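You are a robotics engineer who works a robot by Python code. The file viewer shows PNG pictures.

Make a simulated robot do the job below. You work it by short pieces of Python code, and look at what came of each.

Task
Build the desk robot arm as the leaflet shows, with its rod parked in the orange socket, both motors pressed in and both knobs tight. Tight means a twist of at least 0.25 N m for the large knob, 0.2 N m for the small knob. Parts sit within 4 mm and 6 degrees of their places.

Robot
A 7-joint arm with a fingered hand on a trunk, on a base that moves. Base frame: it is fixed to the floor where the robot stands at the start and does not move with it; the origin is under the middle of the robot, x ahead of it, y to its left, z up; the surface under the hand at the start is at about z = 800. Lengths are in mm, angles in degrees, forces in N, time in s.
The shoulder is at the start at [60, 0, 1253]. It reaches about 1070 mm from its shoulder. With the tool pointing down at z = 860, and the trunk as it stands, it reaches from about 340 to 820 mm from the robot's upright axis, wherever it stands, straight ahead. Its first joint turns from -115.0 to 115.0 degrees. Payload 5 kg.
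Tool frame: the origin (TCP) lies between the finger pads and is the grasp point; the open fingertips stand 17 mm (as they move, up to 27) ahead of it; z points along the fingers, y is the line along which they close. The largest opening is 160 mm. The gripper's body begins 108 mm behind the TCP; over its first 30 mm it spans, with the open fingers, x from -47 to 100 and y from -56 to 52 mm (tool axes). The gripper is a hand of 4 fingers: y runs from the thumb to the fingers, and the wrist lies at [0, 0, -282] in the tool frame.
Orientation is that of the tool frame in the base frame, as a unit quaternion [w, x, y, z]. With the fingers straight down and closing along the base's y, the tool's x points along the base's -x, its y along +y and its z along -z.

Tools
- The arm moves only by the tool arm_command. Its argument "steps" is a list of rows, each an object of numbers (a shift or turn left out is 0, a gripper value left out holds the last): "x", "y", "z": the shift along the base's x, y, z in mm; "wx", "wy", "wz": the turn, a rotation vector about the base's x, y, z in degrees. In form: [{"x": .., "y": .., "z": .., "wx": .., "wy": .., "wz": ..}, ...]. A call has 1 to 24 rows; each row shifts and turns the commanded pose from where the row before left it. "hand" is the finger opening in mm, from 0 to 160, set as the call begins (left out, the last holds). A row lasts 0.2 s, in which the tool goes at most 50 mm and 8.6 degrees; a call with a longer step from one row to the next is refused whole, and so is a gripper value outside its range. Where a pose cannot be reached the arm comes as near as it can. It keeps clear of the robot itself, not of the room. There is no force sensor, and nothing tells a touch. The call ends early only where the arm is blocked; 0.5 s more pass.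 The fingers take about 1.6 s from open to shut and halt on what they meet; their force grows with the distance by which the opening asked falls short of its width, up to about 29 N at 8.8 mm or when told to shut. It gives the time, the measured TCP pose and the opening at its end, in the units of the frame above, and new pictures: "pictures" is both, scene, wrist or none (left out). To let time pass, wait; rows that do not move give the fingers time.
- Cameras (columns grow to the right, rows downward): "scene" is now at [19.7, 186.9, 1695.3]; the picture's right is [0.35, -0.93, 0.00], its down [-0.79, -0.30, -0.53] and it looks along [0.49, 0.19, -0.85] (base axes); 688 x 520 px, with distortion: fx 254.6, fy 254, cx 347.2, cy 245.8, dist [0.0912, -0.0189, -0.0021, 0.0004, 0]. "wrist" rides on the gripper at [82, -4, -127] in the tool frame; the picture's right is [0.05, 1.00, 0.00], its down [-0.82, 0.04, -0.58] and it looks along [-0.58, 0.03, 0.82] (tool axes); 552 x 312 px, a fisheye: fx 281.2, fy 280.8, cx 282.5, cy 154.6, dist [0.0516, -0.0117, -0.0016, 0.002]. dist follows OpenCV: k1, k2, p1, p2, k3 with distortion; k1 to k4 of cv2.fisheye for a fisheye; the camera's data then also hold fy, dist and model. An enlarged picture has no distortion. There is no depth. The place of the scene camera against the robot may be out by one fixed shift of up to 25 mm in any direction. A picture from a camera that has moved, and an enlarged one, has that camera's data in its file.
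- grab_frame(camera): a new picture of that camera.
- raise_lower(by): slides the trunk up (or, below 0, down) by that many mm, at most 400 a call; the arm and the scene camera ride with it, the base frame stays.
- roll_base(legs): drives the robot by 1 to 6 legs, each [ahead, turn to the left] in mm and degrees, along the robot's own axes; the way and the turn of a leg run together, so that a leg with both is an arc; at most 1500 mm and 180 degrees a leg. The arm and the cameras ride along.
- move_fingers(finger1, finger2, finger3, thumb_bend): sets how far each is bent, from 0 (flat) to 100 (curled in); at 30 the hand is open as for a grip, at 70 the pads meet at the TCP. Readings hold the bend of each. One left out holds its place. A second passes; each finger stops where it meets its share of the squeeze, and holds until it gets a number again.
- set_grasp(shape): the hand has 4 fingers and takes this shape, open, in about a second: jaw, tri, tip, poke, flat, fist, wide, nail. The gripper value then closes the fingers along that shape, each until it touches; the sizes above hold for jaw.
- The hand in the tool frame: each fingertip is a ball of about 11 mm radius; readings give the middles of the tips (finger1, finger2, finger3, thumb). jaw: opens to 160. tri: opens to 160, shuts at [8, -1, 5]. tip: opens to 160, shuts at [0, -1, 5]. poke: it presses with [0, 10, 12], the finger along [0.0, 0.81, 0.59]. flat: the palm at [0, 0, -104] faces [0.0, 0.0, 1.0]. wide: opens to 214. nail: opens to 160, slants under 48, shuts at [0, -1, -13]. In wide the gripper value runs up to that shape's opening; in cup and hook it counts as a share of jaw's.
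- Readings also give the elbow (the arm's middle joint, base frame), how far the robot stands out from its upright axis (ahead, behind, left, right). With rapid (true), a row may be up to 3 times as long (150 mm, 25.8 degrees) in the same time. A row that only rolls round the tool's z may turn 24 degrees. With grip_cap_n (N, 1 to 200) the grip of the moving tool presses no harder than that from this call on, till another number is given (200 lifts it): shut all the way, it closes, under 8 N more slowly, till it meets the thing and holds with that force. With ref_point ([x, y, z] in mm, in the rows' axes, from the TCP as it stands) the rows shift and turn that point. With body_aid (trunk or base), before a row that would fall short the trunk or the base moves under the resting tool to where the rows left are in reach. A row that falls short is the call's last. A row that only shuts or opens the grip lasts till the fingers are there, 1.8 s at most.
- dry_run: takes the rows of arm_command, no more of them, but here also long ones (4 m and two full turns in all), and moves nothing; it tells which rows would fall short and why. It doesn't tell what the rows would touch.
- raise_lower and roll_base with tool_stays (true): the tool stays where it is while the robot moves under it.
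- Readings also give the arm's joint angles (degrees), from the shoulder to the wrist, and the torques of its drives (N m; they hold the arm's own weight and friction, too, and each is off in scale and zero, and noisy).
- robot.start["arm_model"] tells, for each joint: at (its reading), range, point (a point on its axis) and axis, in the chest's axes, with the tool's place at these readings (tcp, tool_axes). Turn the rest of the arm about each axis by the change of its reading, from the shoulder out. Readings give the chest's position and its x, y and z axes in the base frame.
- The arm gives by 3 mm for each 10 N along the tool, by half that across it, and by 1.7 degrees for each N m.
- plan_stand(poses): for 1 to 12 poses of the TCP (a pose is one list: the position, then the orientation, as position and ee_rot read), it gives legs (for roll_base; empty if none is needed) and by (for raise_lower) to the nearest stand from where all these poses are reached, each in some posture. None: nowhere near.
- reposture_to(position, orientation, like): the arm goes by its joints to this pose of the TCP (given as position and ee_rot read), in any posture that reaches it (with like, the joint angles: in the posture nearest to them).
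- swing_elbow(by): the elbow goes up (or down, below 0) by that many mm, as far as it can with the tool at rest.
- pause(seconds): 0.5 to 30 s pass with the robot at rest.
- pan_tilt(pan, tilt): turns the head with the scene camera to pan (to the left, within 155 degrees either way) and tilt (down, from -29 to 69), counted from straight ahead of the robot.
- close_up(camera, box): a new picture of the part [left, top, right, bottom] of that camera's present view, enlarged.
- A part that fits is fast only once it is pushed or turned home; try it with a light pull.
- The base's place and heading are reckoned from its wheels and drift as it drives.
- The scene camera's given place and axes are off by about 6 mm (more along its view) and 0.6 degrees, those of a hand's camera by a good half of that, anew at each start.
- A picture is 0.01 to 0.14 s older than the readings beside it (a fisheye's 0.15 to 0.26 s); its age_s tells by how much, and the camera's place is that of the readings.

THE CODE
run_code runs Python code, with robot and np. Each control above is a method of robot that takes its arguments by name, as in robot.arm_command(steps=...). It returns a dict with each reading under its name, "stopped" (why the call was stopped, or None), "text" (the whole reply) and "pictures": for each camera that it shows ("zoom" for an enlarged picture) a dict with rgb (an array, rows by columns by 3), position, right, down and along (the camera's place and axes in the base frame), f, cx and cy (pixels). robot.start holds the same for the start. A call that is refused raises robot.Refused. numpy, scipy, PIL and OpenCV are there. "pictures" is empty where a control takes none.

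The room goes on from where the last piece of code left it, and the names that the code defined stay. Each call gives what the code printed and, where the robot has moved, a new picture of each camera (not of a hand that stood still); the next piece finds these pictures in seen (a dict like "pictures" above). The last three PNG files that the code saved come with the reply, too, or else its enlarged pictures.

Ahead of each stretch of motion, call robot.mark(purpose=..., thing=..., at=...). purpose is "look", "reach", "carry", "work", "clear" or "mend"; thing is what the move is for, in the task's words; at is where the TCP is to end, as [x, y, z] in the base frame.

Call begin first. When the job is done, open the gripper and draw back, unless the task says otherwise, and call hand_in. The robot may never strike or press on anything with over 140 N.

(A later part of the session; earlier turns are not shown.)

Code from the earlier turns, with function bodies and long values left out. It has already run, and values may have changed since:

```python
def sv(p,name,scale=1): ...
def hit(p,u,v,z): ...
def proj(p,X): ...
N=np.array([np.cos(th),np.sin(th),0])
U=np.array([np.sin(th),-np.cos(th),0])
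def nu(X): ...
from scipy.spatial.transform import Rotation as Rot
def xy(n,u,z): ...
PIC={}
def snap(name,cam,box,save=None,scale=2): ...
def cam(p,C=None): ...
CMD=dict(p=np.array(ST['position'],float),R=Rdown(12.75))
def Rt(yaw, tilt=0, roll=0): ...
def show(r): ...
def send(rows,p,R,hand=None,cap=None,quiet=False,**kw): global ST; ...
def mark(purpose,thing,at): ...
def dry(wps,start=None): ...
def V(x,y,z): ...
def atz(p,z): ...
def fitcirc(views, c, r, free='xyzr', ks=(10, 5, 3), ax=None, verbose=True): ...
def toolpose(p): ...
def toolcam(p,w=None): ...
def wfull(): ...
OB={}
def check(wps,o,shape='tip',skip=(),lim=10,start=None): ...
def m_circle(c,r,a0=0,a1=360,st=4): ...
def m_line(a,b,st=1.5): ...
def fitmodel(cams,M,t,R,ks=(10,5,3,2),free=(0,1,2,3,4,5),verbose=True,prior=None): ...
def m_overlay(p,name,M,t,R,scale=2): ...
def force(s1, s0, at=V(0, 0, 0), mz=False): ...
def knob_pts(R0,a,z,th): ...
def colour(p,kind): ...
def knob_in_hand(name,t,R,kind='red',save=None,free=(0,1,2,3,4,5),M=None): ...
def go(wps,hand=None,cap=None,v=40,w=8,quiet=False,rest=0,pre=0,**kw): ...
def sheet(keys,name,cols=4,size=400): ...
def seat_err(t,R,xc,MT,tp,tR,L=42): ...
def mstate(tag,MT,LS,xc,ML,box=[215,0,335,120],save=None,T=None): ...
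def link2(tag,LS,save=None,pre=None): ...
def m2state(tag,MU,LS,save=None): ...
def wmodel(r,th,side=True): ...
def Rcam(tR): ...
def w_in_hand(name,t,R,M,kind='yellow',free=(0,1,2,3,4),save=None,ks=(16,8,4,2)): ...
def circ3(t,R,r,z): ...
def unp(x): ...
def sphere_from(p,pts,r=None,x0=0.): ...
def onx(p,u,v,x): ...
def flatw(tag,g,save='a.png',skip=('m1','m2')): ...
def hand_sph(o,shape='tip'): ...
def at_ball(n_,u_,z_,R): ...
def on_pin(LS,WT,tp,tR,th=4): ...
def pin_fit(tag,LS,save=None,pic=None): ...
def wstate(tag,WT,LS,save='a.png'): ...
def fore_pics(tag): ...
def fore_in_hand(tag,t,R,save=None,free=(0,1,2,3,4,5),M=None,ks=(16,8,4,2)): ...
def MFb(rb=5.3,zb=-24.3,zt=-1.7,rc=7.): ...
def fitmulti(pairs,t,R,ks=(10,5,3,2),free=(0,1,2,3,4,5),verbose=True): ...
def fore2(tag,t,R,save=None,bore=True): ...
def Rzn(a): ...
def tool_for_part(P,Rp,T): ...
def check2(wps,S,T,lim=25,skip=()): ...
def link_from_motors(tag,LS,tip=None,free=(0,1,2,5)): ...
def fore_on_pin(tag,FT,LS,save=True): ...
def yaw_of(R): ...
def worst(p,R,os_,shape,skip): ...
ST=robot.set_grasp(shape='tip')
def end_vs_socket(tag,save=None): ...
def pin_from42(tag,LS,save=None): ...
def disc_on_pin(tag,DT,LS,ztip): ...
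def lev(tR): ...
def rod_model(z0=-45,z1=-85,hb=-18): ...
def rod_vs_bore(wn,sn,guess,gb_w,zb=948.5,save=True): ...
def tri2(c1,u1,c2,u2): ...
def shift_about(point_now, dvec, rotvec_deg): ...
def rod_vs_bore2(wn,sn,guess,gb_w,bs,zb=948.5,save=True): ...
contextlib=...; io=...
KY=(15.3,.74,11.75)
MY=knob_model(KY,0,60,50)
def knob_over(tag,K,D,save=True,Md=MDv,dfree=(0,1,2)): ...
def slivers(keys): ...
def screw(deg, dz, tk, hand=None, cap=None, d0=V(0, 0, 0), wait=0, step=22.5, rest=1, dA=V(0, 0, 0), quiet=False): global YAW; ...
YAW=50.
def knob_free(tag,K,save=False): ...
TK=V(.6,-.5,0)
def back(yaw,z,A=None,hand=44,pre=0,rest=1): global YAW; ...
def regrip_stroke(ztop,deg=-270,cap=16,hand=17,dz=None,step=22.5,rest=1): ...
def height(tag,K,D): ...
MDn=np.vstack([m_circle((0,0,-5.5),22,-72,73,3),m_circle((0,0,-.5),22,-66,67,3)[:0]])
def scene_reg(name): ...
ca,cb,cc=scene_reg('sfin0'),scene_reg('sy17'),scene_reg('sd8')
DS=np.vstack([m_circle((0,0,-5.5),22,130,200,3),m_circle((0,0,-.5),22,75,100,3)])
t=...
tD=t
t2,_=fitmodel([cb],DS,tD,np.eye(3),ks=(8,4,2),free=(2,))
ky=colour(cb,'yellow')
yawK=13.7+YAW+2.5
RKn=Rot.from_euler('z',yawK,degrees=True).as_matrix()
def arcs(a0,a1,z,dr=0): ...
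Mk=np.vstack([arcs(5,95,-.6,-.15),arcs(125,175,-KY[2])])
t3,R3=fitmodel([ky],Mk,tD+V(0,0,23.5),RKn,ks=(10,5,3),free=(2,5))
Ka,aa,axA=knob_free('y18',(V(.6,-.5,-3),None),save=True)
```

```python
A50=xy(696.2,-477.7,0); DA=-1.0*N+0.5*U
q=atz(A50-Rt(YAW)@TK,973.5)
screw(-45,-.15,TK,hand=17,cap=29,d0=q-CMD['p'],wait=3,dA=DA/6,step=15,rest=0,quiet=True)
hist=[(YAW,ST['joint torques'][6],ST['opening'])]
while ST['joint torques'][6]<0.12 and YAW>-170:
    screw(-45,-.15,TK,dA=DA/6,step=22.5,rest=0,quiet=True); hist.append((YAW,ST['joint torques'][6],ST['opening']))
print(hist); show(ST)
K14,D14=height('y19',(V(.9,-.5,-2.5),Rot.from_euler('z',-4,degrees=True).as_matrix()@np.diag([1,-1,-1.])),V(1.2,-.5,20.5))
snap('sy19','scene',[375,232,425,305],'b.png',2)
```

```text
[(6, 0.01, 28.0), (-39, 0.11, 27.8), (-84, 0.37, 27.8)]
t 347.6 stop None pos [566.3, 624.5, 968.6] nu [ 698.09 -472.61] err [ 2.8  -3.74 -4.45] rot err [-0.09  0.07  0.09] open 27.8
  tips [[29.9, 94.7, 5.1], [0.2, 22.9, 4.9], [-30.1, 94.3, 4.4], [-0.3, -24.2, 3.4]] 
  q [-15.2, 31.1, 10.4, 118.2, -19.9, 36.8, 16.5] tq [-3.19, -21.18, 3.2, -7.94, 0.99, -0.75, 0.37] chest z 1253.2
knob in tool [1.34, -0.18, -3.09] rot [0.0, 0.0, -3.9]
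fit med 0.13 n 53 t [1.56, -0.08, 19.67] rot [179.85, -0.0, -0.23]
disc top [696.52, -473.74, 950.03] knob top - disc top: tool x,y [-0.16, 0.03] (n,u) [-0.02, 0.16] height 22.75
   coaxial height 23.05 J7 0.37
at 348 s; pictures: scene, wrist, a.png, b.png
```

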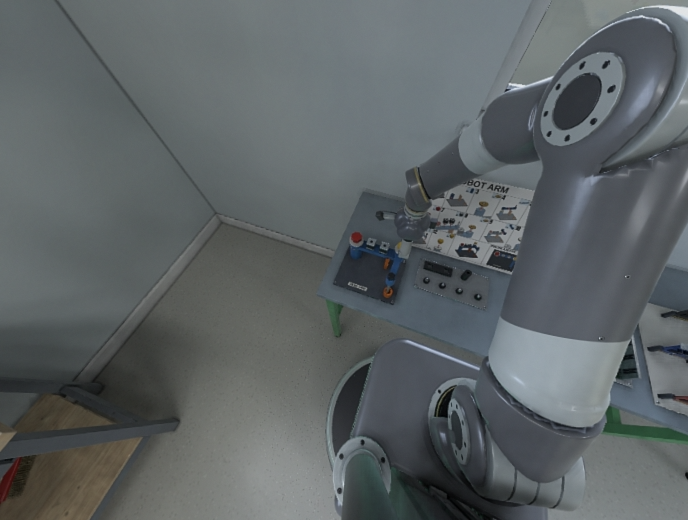

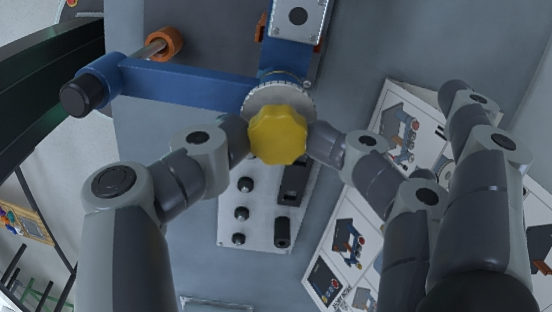

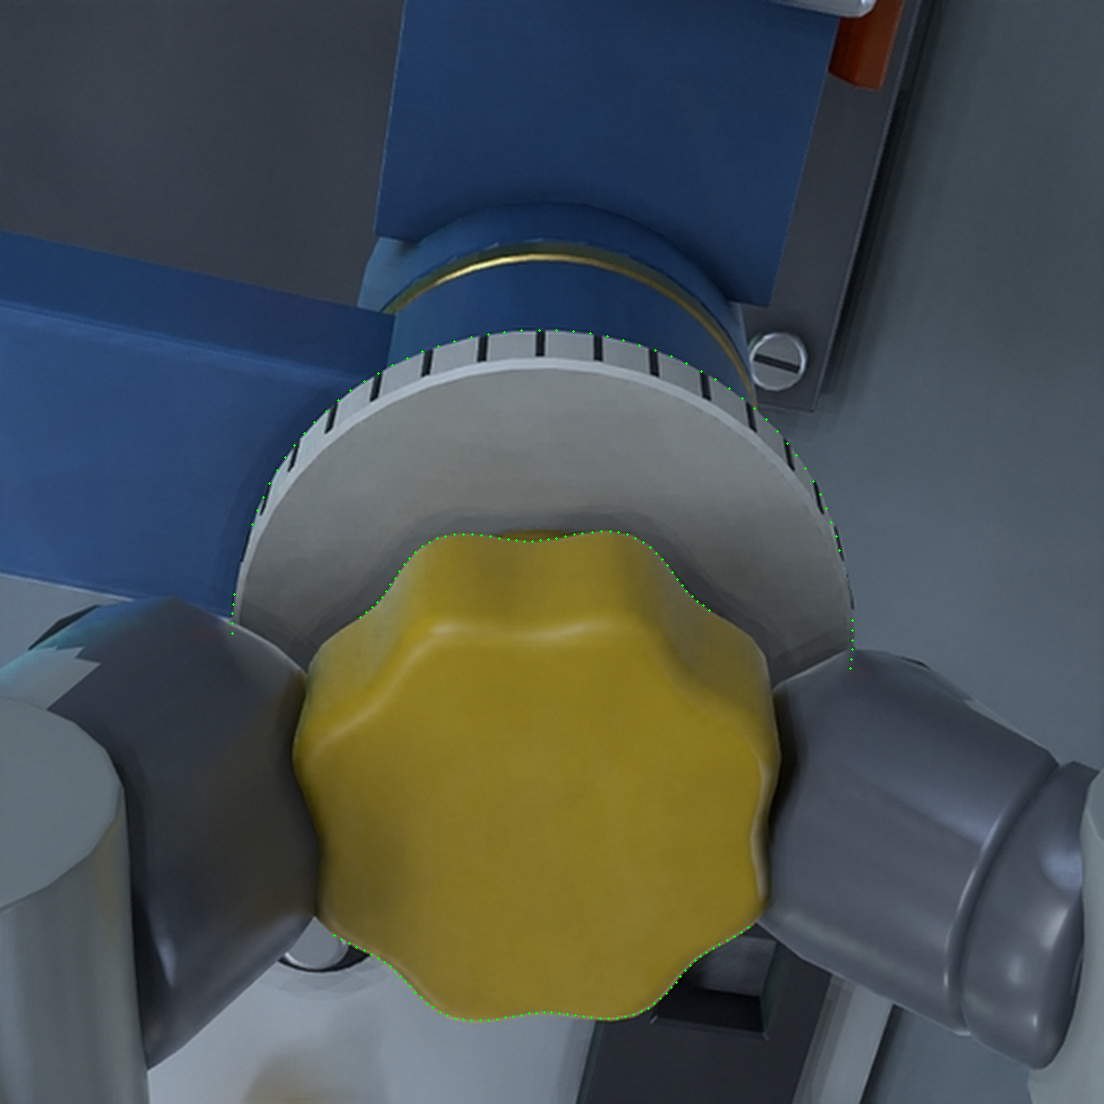

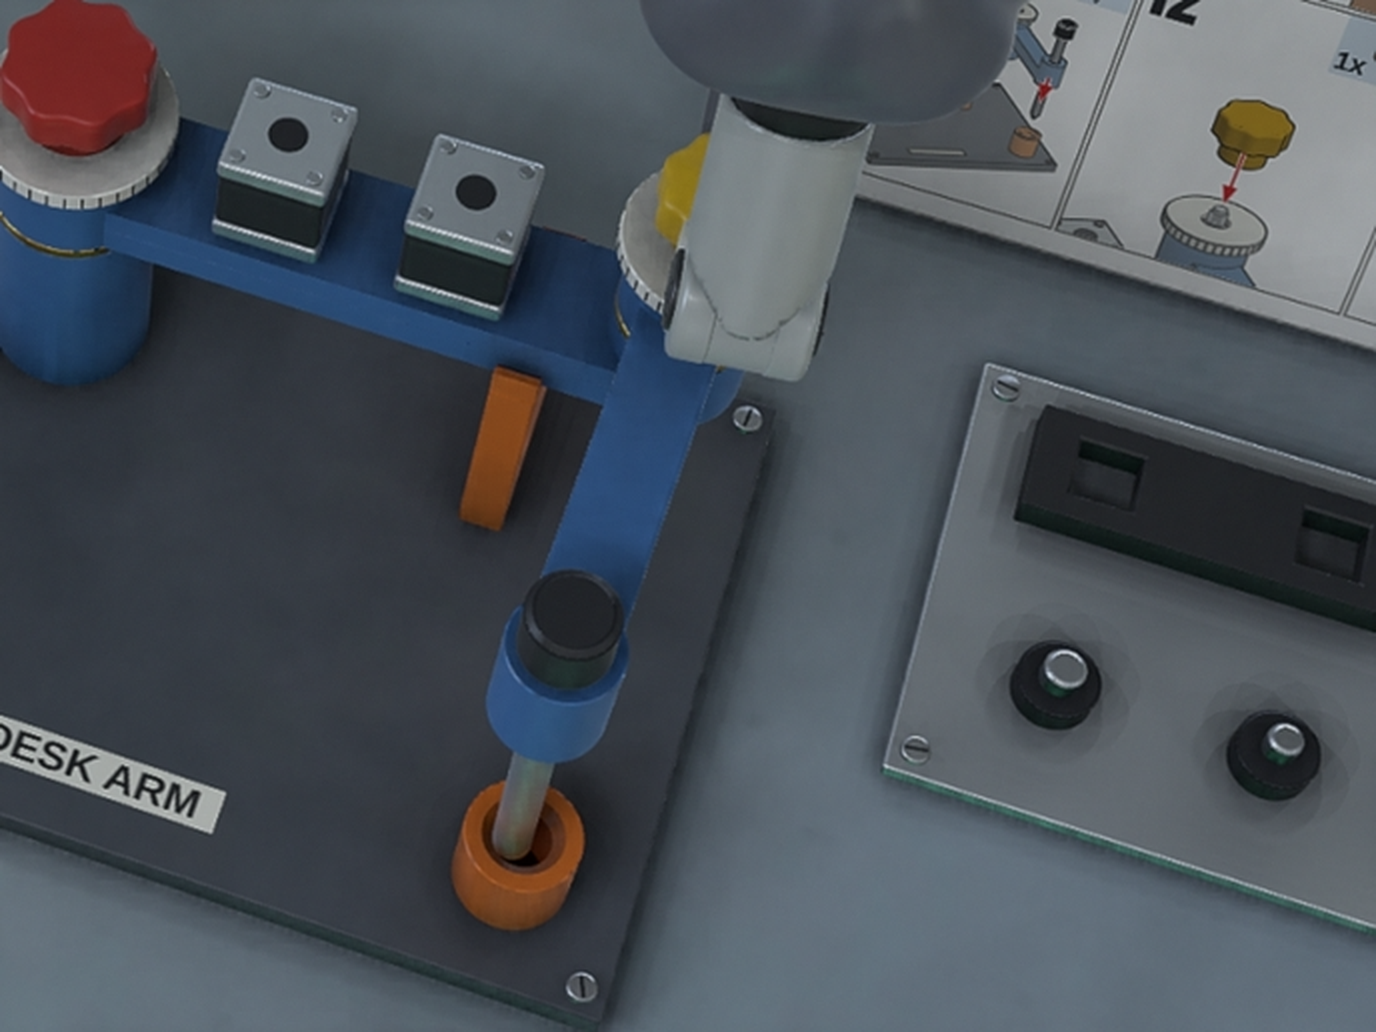

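```python
def final_check(tag,save=True):
    snap(tag,'scene',[378,262,412,302]); c=cam(PIC[tag])
    ref=cam(PIC['sr4'])
    # socket outline registers the picture
    Ms=np.vstack([m_circle((0,0,-.5),15,50,100,4),m_circle((0,0,-.5),15,260,310,4),m_circle((0,0,-26.8),15,130,250,4)])
    s,_=fitmodel([colour(c,'red')],Ms,xy(582,-474,839.3),np.eye(3),ks=(16,8,4,2),free=(0,1),verbose=False)
    Mh=np.vstack([m_circle((0,0,-2),11,-70,95,4)]); 
    g=hit(c,*HEADPX,968.); h,_=fitmodel([c],Mh,g,np.eye(3),ks=(8,4,2),free=(0,1),verbose=False)
    Mb=np.vstack([m_circle((0,0,-33.3),14,130,260,4)]); b,_=fitmodel([colour(c,'blue')],Mb,atz(h,950.5),np.eye(3),ks=(16,8,4,2),free=(0,1),verbose=False)
    print('socket',nu(s).round(2).tolist(),'head - socket',(nu(h)-nu(s)).round(2).tolist(),'boss - socket',(nu(b)-nu(s)).round(2).tolist())
    if save: m_overlay(c,'a.png',np.vstack([np.hstack([s+Ms[:,:3],Ms[:,3:]]),np.hstack([h+Mh[:,:3],Mh[:,3:]]),np.hstack([b+Mb[:,:3],Mb[:,3:]]),m_circle(s-V(0,0,3),7.5,st=10)]),V(0,0,0),np.eye(3))
    return s,h,b
cs19=cam(PIC['sy19']); Xh=hit(cs19,573/2,610/2,968.)
snap('tmp','scene',[378,262,412,302]); HEADPX=proj(cam(PIC['tmp']),Xh[None])[0]
final_check('fc1')
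pf=wfull(); snap('y19r','wrist',[45,10,205,140],'b.png',2)
```

```text
socket [581.67, -474.07, 839.3] head - socket [1.0, -5.04, 128.7] boss - socket [0.2, -4.4, 111.2]
at 348 s; pictures: a.png, b.png
```

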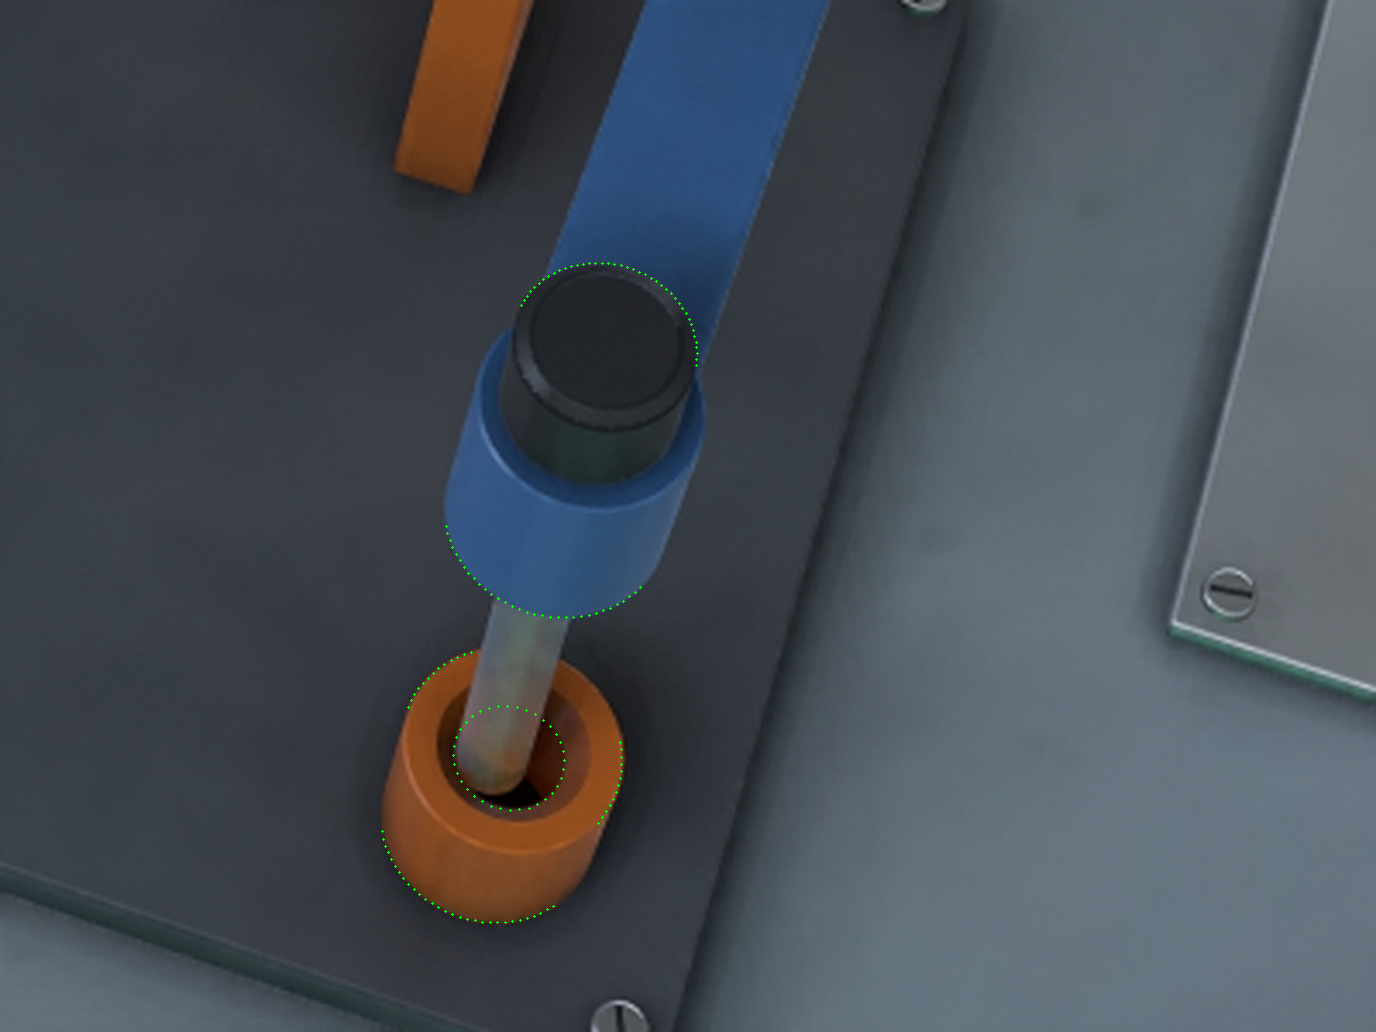

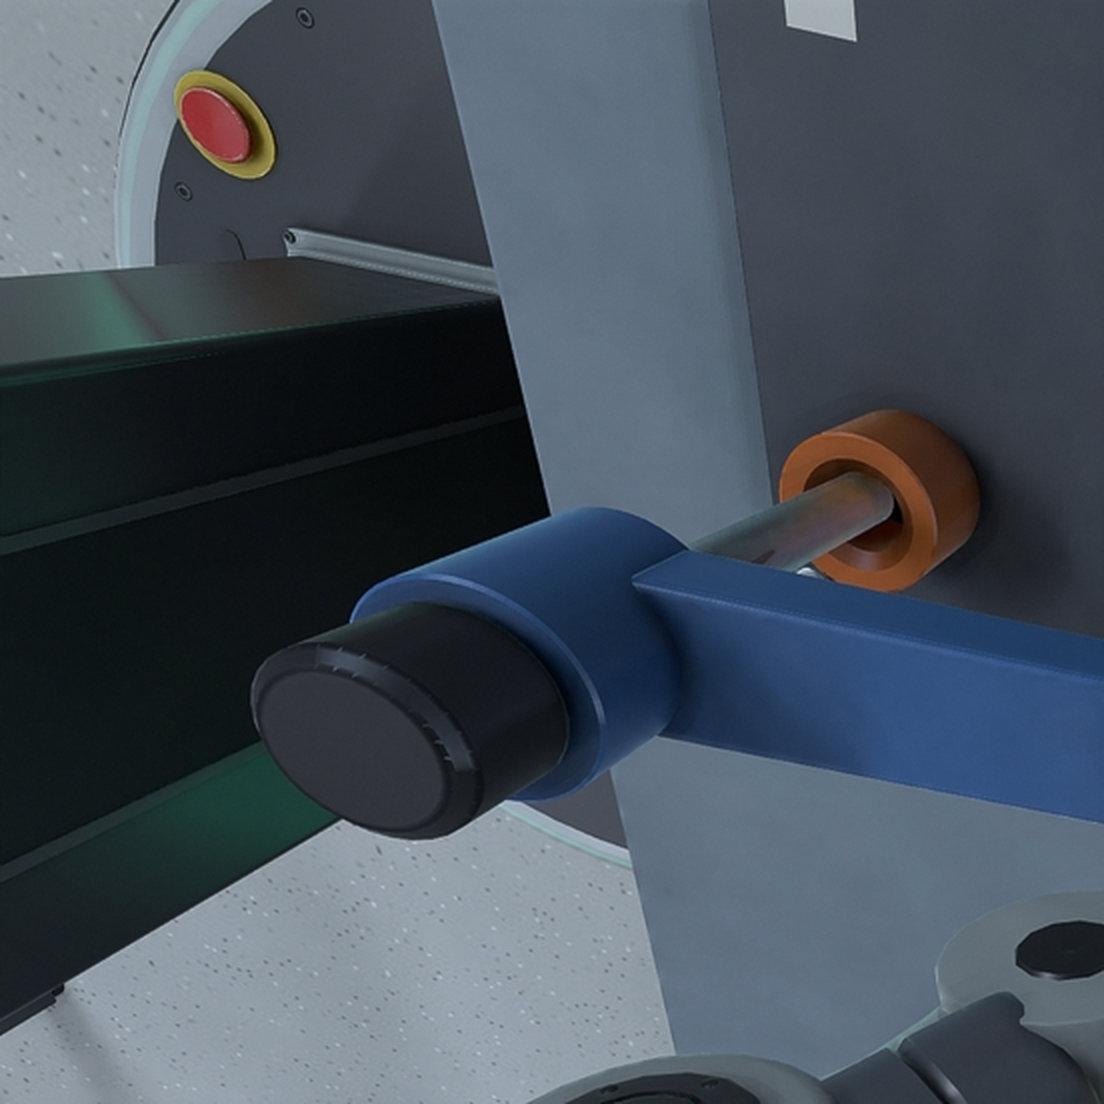

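```python
screw(-7,-.03,V(1.2,-.3,0),d0=V(0,0,0),step=7,rest=0)
K15,D15=height('y20',K14,D14)
final_check('fc2')
```

```text
t 348.3 stop None pos [566.1, 624.6, 968.7] nu [ 697.92 -472.76] err [ 2.73 -3.56 -4.32] rot err [-0.34  0.13  0.37] open 27.7
  tips [[29.9, 94.7, 5.1], [0.2, 22.9, 4.9], [-30.1, 94.3, 4.4], [-0.3, -24.2, 3.4]] 
  q [-16.7, 31.0, 8.7, 118.0, -18.3, 37.0, 22.0] tq [-1.93, -22.11, 3.55, -8.69, 0.98, -1.01, 0.34] chest z 1253.2
knob in tool [1.3, -0.21, -2.95] rot [0.0, 0.0, -4.2]
fit med 0.16 n 54 t [1.6, -0.01, 19.78] rot [179.79, -0.0, -0.49]
disc top [697.39, -473.84, 949.46] knob top - disc top: tool x,y [-0.18, 0.11] (n,u) [-0.12, 0.18] height 22.72
   coaxial height 23.06 J7 0.34
socket [581.74, -474.18, 839.3] head - socket [1.1, -5.06, 128.7] boss - socket [0.29, -4.42, 111.2]
at 348 s; pictures: scene, wrist, a.png
```

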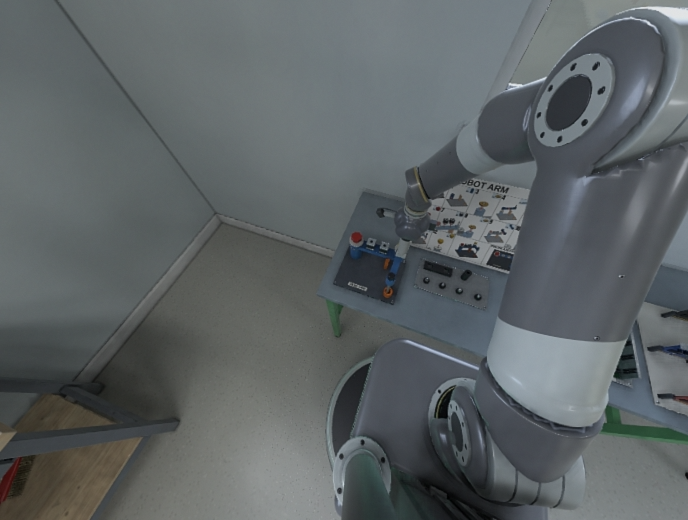

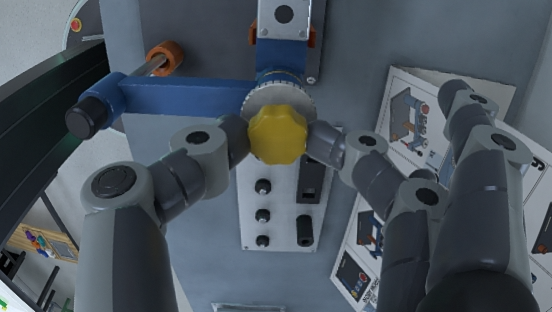

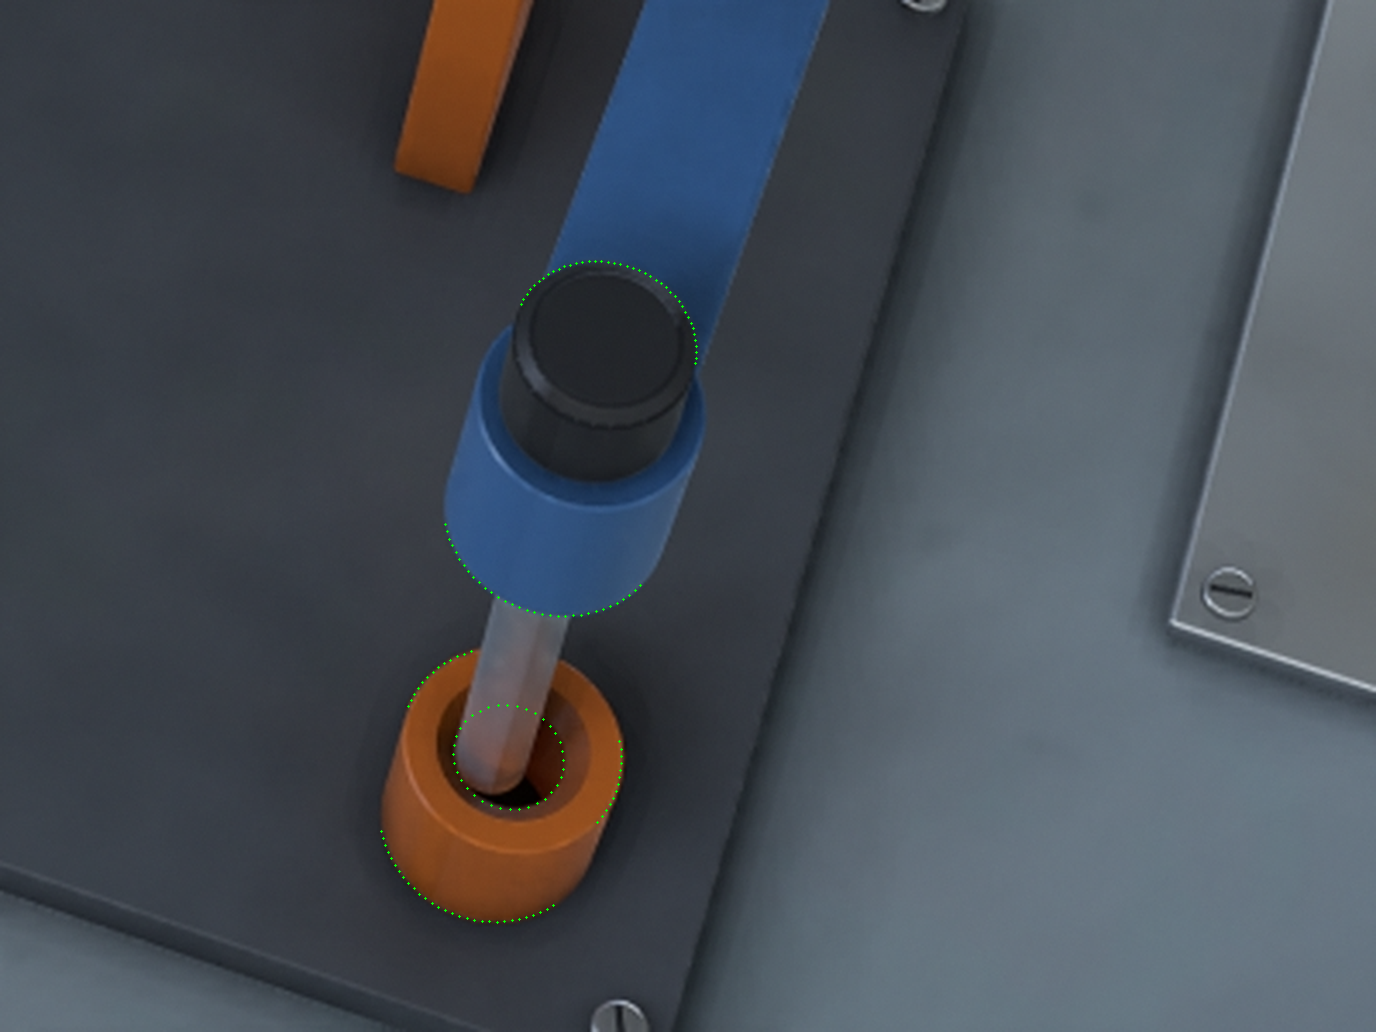

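```python
mark('clear','small knob',CMD['p']+V(0,0,35))
send([dict(z=.5),dict(z=.5),dict(x=0.)],CMD['p']+V(0,0,1),CMD['R'],hand=46)
Kr,ar,_=knob_free('y21',K15); YAW_r=YAW
final_check('fc3')
# when was the forearm dragged?
def beam_dir(c,tD):
    M=np.vstack([m_line((28,11,-16.5),(50,11,-16.5)),m_line((28,-11,-16.5),(50,-11,-16.5))])
    t,R=fitmodel([c],M,tD,Rzn(180),ks=(14,8,4,2),free=(5,),verbose=False); return round(np.degrees(np.arctan2(R[1,0],R[0,0]))%360-193.7,2)
print([(k,beam_dir(scene_reg(k),tD)) for k in ('sd8','sfin0','sy17','sy19')])
```

```text
t 350.3 stop None pos [566.8, 625.0, 970.8] nu [ 698.7  -472.98] err [ 3.43 -3.16 -3.22] rot err [-0.18  0.14  0.05] open 45.2
  tips [[29.6, 123.5, -13.0], [-0.1, 32.9, 7.7], [-30.1, 124.8, -15.1], [0.2, -35.2, 3.8]] 
  q [-16.7, 30.9, 8.7, 117.9, -18.2, 37.1, 22.1] tq [-0.21, -19.8, 1.46, -6.72, -0.04, -0.06, -0.04] chest z 1253.2
knob in tool [-0.4, -1.01, -1.59] turn -5.2 res 0.5 its top in commanded terms [695.1, -476.48, 975.61]
socket [581.66, -474.11, 839.3] head - socket [1.04, -4.64, 128.7] boss - socket [0.25, -4.06, 111.2]
[('sd8', np.float64(0.41)), ('sfin0', np.float64(-0.9)), ('sy17', np.float64(-2.24)), ('sy19', np.float64(-2.96))]
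at 350 s; pictures: scene, wrist, a.png
```

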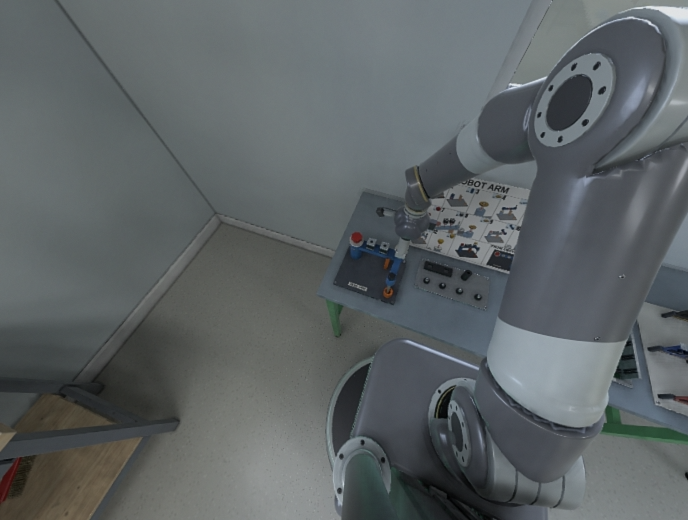

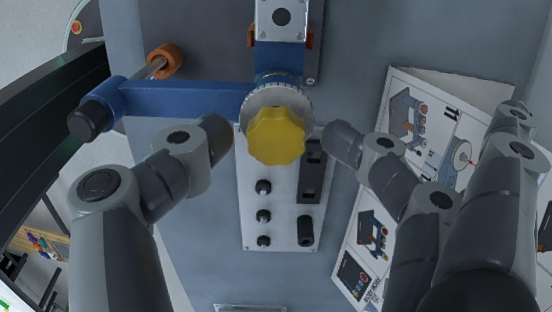

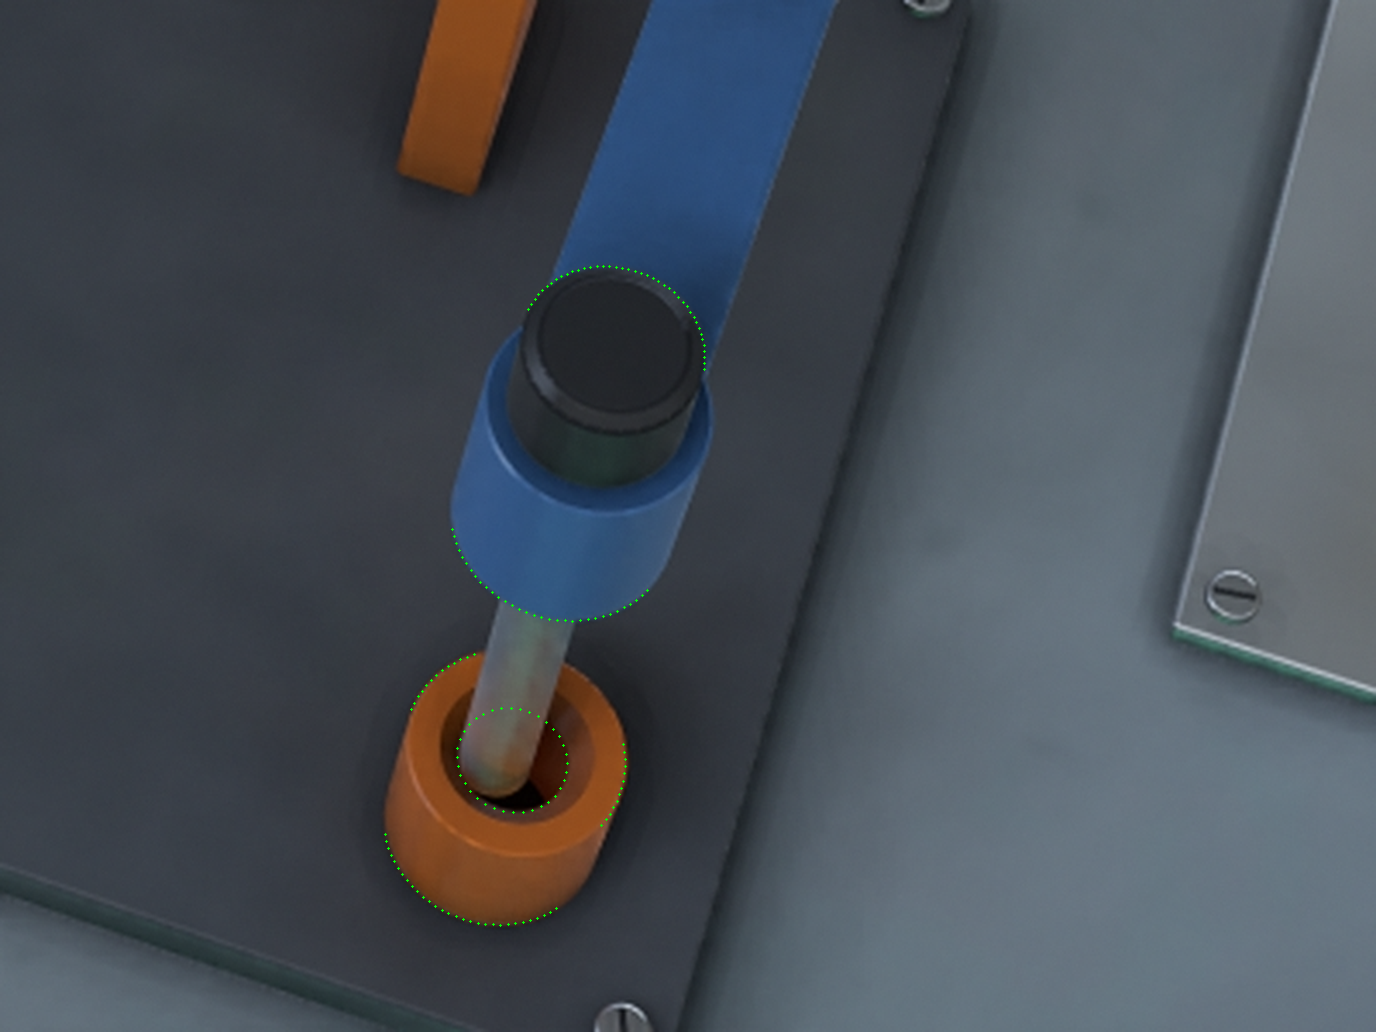

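```python
OB['yknob']=('c',698.5,-475.3,16.5,950,973); OB['rodhead']=('c',582.8,-480.5,11,950,969.5); OB['fend']=('c',582.5,-480,14,916,951.5); OB['fore']=('b',583,699,-491,-464,916,933.5)
R0_=Rt(-2); p=CMD['p'].copy()
pB=xy(580.7,-479.5,944)
wps=[(p+V(0,0,30),Rt(-86),18),(xy(650,-478,1010),Rt(-45)),(xy(588,-479.5,1002),Rt(-8)),(atz(pB,985),R0_,18),(atz(pB,955),R0_,15),(pB,R0_,6)]
check(wps,46,'tip',lim=14); dry(wps)
```

```text
clearance {('thumb', 'yknob'): (9.1, [696.0, -477.0, 980.0]), ('f2', 'yknob'): (4.2, [696.0, -477.0, 980.0]), ('f2', 'rodhead'): (11.0, [581.0, -479.0, 974.0]), ('thumb', 'rodhead'): (13.1, [581.0, -479.0, 974.0]), ('thumb', 'fend'): (9.6, [581.0, -479.0, 956.0]), ('f2', 'fend'): (8.5, [581.0, -479.0, 956.0]), ('thumb', 'fore'): (8.8, [581.0, -479.0, 944.0]), ('f2', 'fore'): (12.0, [581.0, -479.0, 944.0])}
every row is in reach
fingertips at the last pose, as now bent (base frame): [[400.0, 716.0, 952.0], [447.0, 634.0, 932.0], [458.0, 730.0, 954.0], [460.0, 567.0, 935.0]]
at 350 s; pictures: scene, wrist
```

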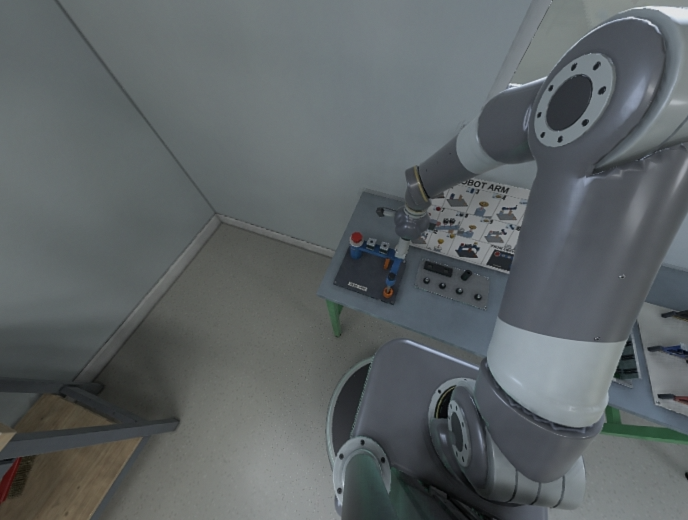

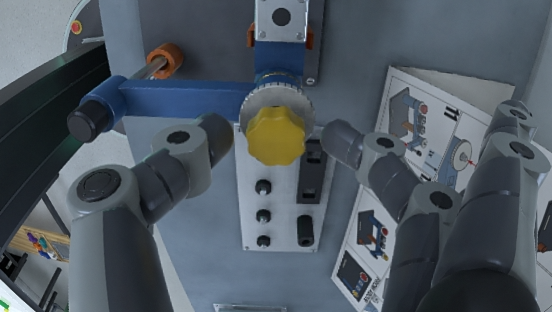

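```python
mark('mend','forearm',xy(582.5,-472,941))
go(wps,v=36,rest=2)
pf=wfull(); sv(pf,'w.png',2); snap('e1','wrist',[207,50,357,200],'a.png',2); snap('se1','scene',[370,255,420,312],'b.png',2)
```

```text
t 354.2 stop None pos [453.2, 602.4, 939.6] nu [ 582.98 -477.93] err [ 2.59 -0.99 -4.4 ] rot err [-0.22 -0.14 -0.45] open 45.3
  tips [[29.6, 122.0, -12.3], [-0.1, 32.9, 7.7], [-30.1, 124.8, -15.1], [0.2, -35.2, 3.8]] 
  q [-9.8, 28.4, 23.8, 135.5, -38.7, 24.7, -33.2] tq [-0.08, -16.32, 2.53, -4.4, -0.01, -0.22, 0.05] chest z 1251.6
at 354 s; pictures: scene, wrist, w.png, a.png, b.png
```

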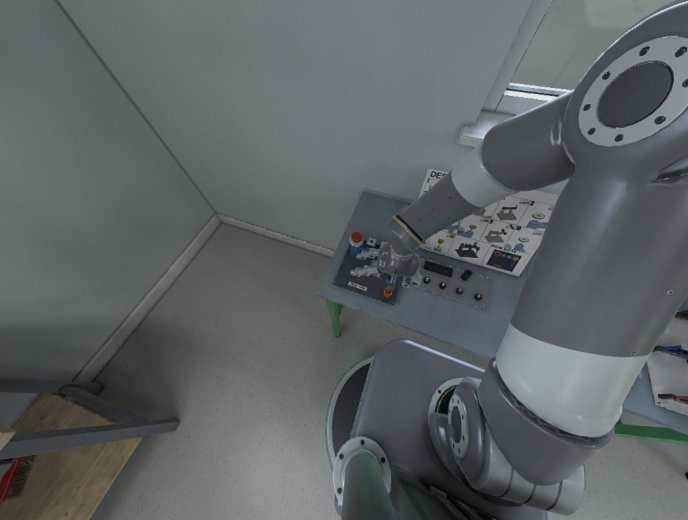

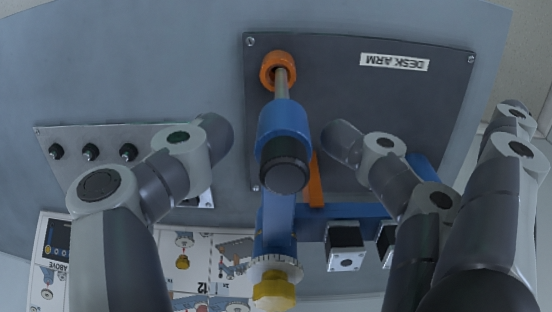

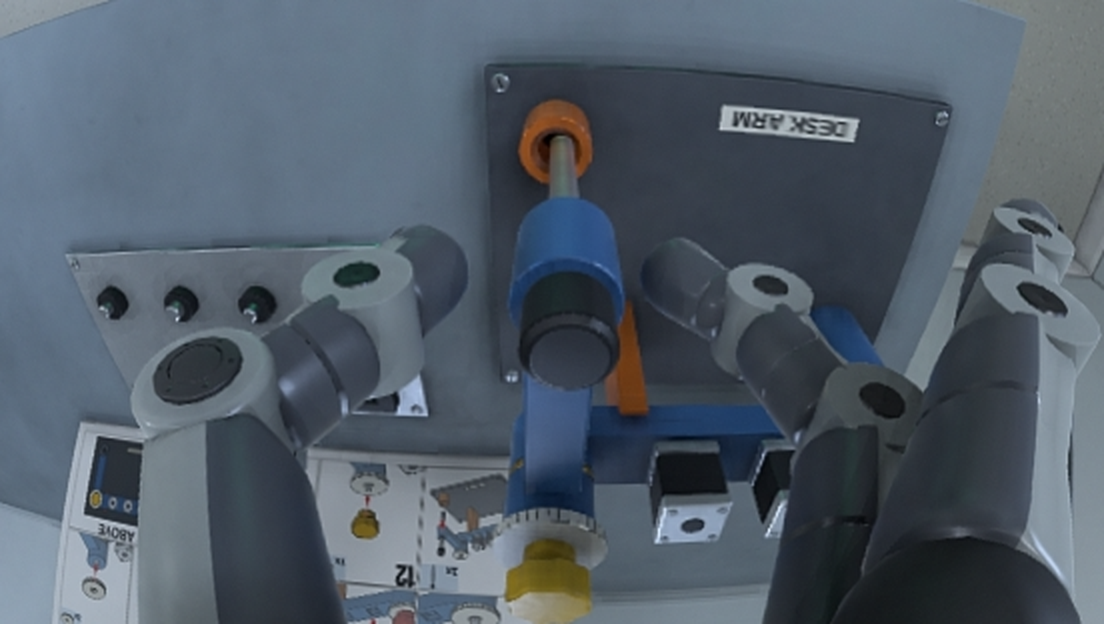

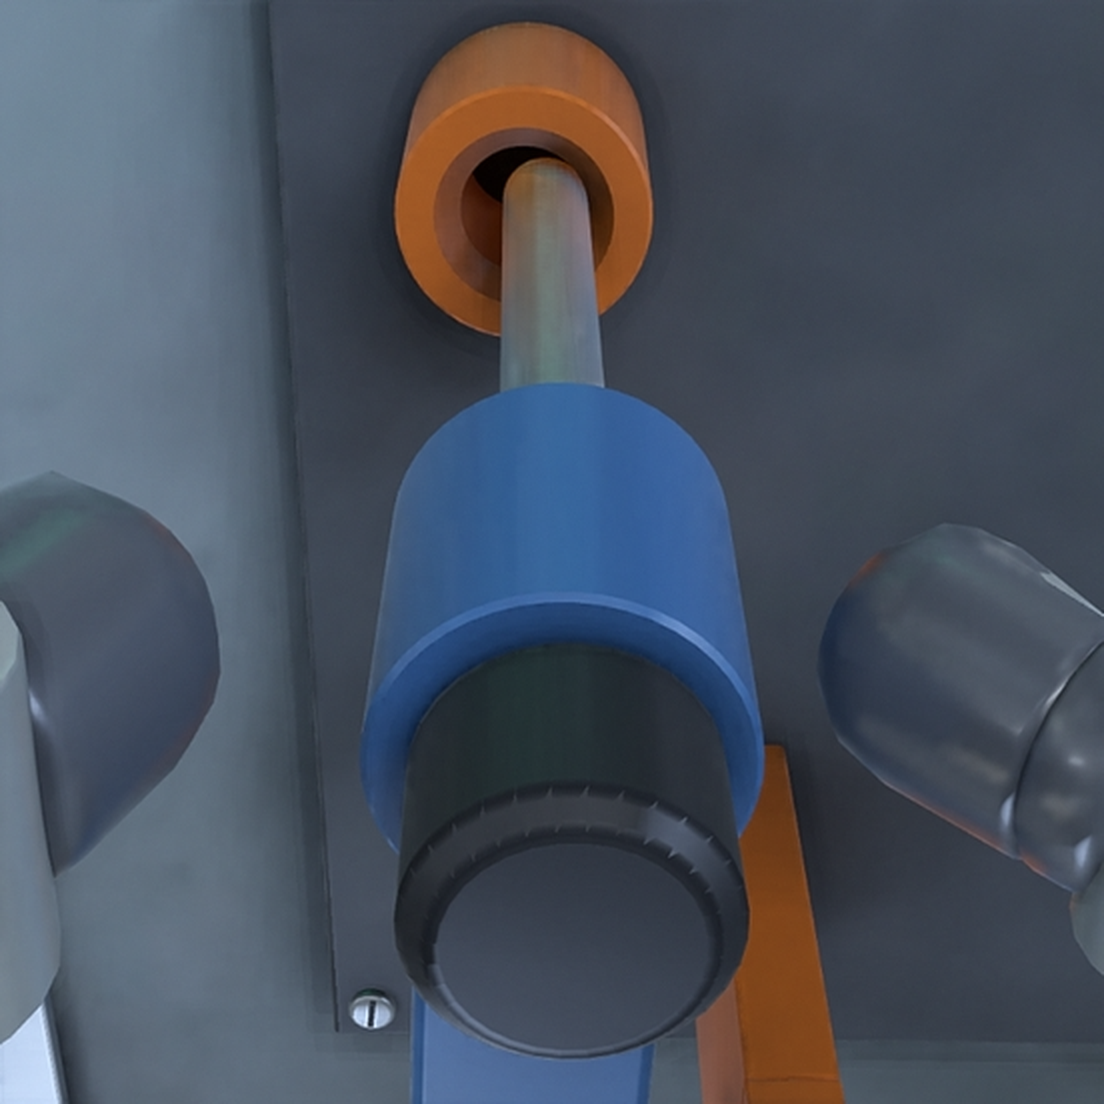

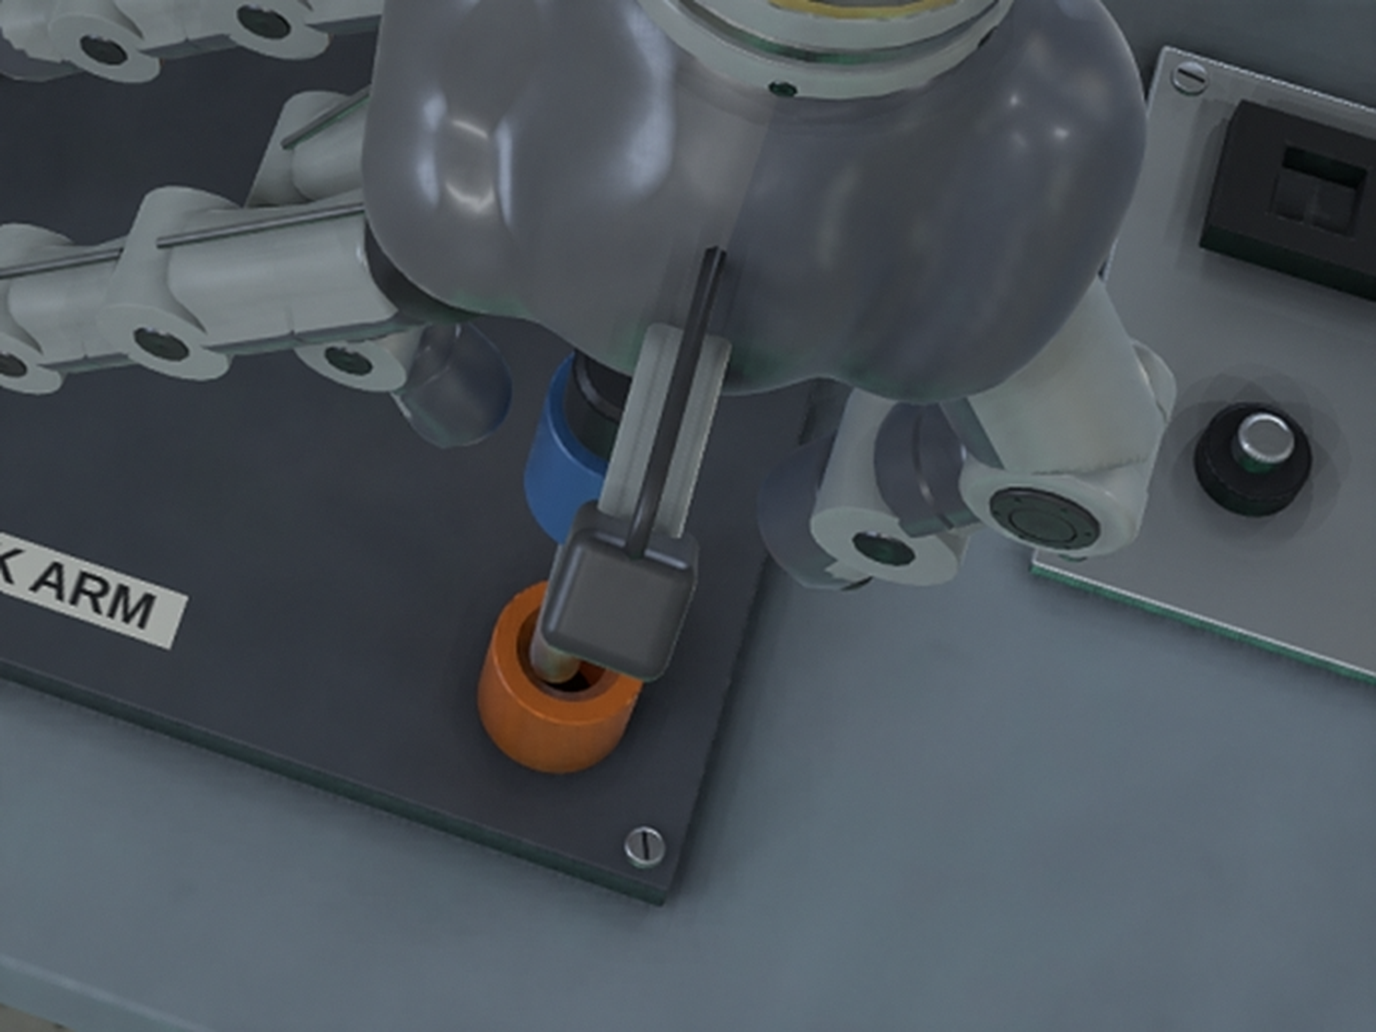

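```python
MS_=np.vstack([m_circle((0,0,-.5),15,40,130,4),m_circle((0,0,-.5),15,230,320,4),m_circle((0,0,-26.8),15,115,246,4)])
MB_=np.vstack([m_circle((0,0,-33.3),14,115,246,4)])
MH_=m_circle((0,0,-2),11,-70,71,4)
def wrist_check(tag,du=0.,save=True):
    snap(tag,'wrist',[207,50,357,200]); c=cam(PIC[tag]); Rn=Rzn(0)
    cr=colour(c,'red'); m=(cr['_g'][...,0]>45); m[200:]=False; ys,xs=np.nonzero(m)
    g=hit(c,(xs.min()+xs.max())/2,108,839.3)
    s,_=fitmodel([cr],MS_,g,Rn,ks=(24,12,6,3),free=(0,1),verbose=False)
    b,_=fitmodel([colour(c,'blue')],MB_,atz(s,950.7)+du*U,Rn,ks=(24,12,6,3),free=(0,1),verbose=False)
    h,_=fitmodel([c],MH_,atz(b,968.7),Rn,ks=(20,12,6,3),free=(0,1),verbose=False)
    tp,tR=toolpose(PIC[tag])
    print('boss - socket',(nu(b)-nu(s))[:2].round(2).tolist(),'head - socket',(nu(h)-nu(s))[:2].round(2).tolist(),'boss in tool',(tR.T@(b-tp)).round(2).tolist())
    if save: m_overlay(c,'a.png',np.vstack([np.hstack([x+M[:,:3]@Rn.T,M[:,3:]]) for x,M in((s,MS_),(b,MB_),(h,MH_))]),V(0,0,0),np.eye(3))
wrist_check('e1',-4,False)
s0=dict(ST); p=CMD['p'].copy()
go([(p+4*U,R0_,2),(p+8*U,R0_,1.3)],rest=1)
print(force(ST,s0)[0]); wrist_check('e2',-2)
```

```text
boss - socket [-0.33, -4.24] head - socket [0.0, -5.49] boss in tool [0.32, 2.46, -11.42]
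t 356.4 stop None pos [456.8, 593.4, 938.1] nu [ 584.34 -468.33] err [ 4.29 -2.22 -5.9 ] rot err [-0.22 -0.14 -0.45] open 45.5
  tips [[29.6, 122.0, -12.3], [0.9, 34.2, 7.2], [-30.1, 124.8, -15.1], [0.2, -35.2, 3.8]] 
  q [-8.7, 28.1, 23.5, 136.2, -38.8, 24.1, -33.9] tq [-0.51, -15.83, 2.29, -4.68, -0.02, -0.18, 0.05] chest z 1251.5
[-0.4  0.1  0.8]
boss - socket [-0.02, -2.12] head - socket [0.38, -2.59] boss in tool [1.01, 9.43, -11.88]
at 356 s; pictures: scene, wrist, a.png
```

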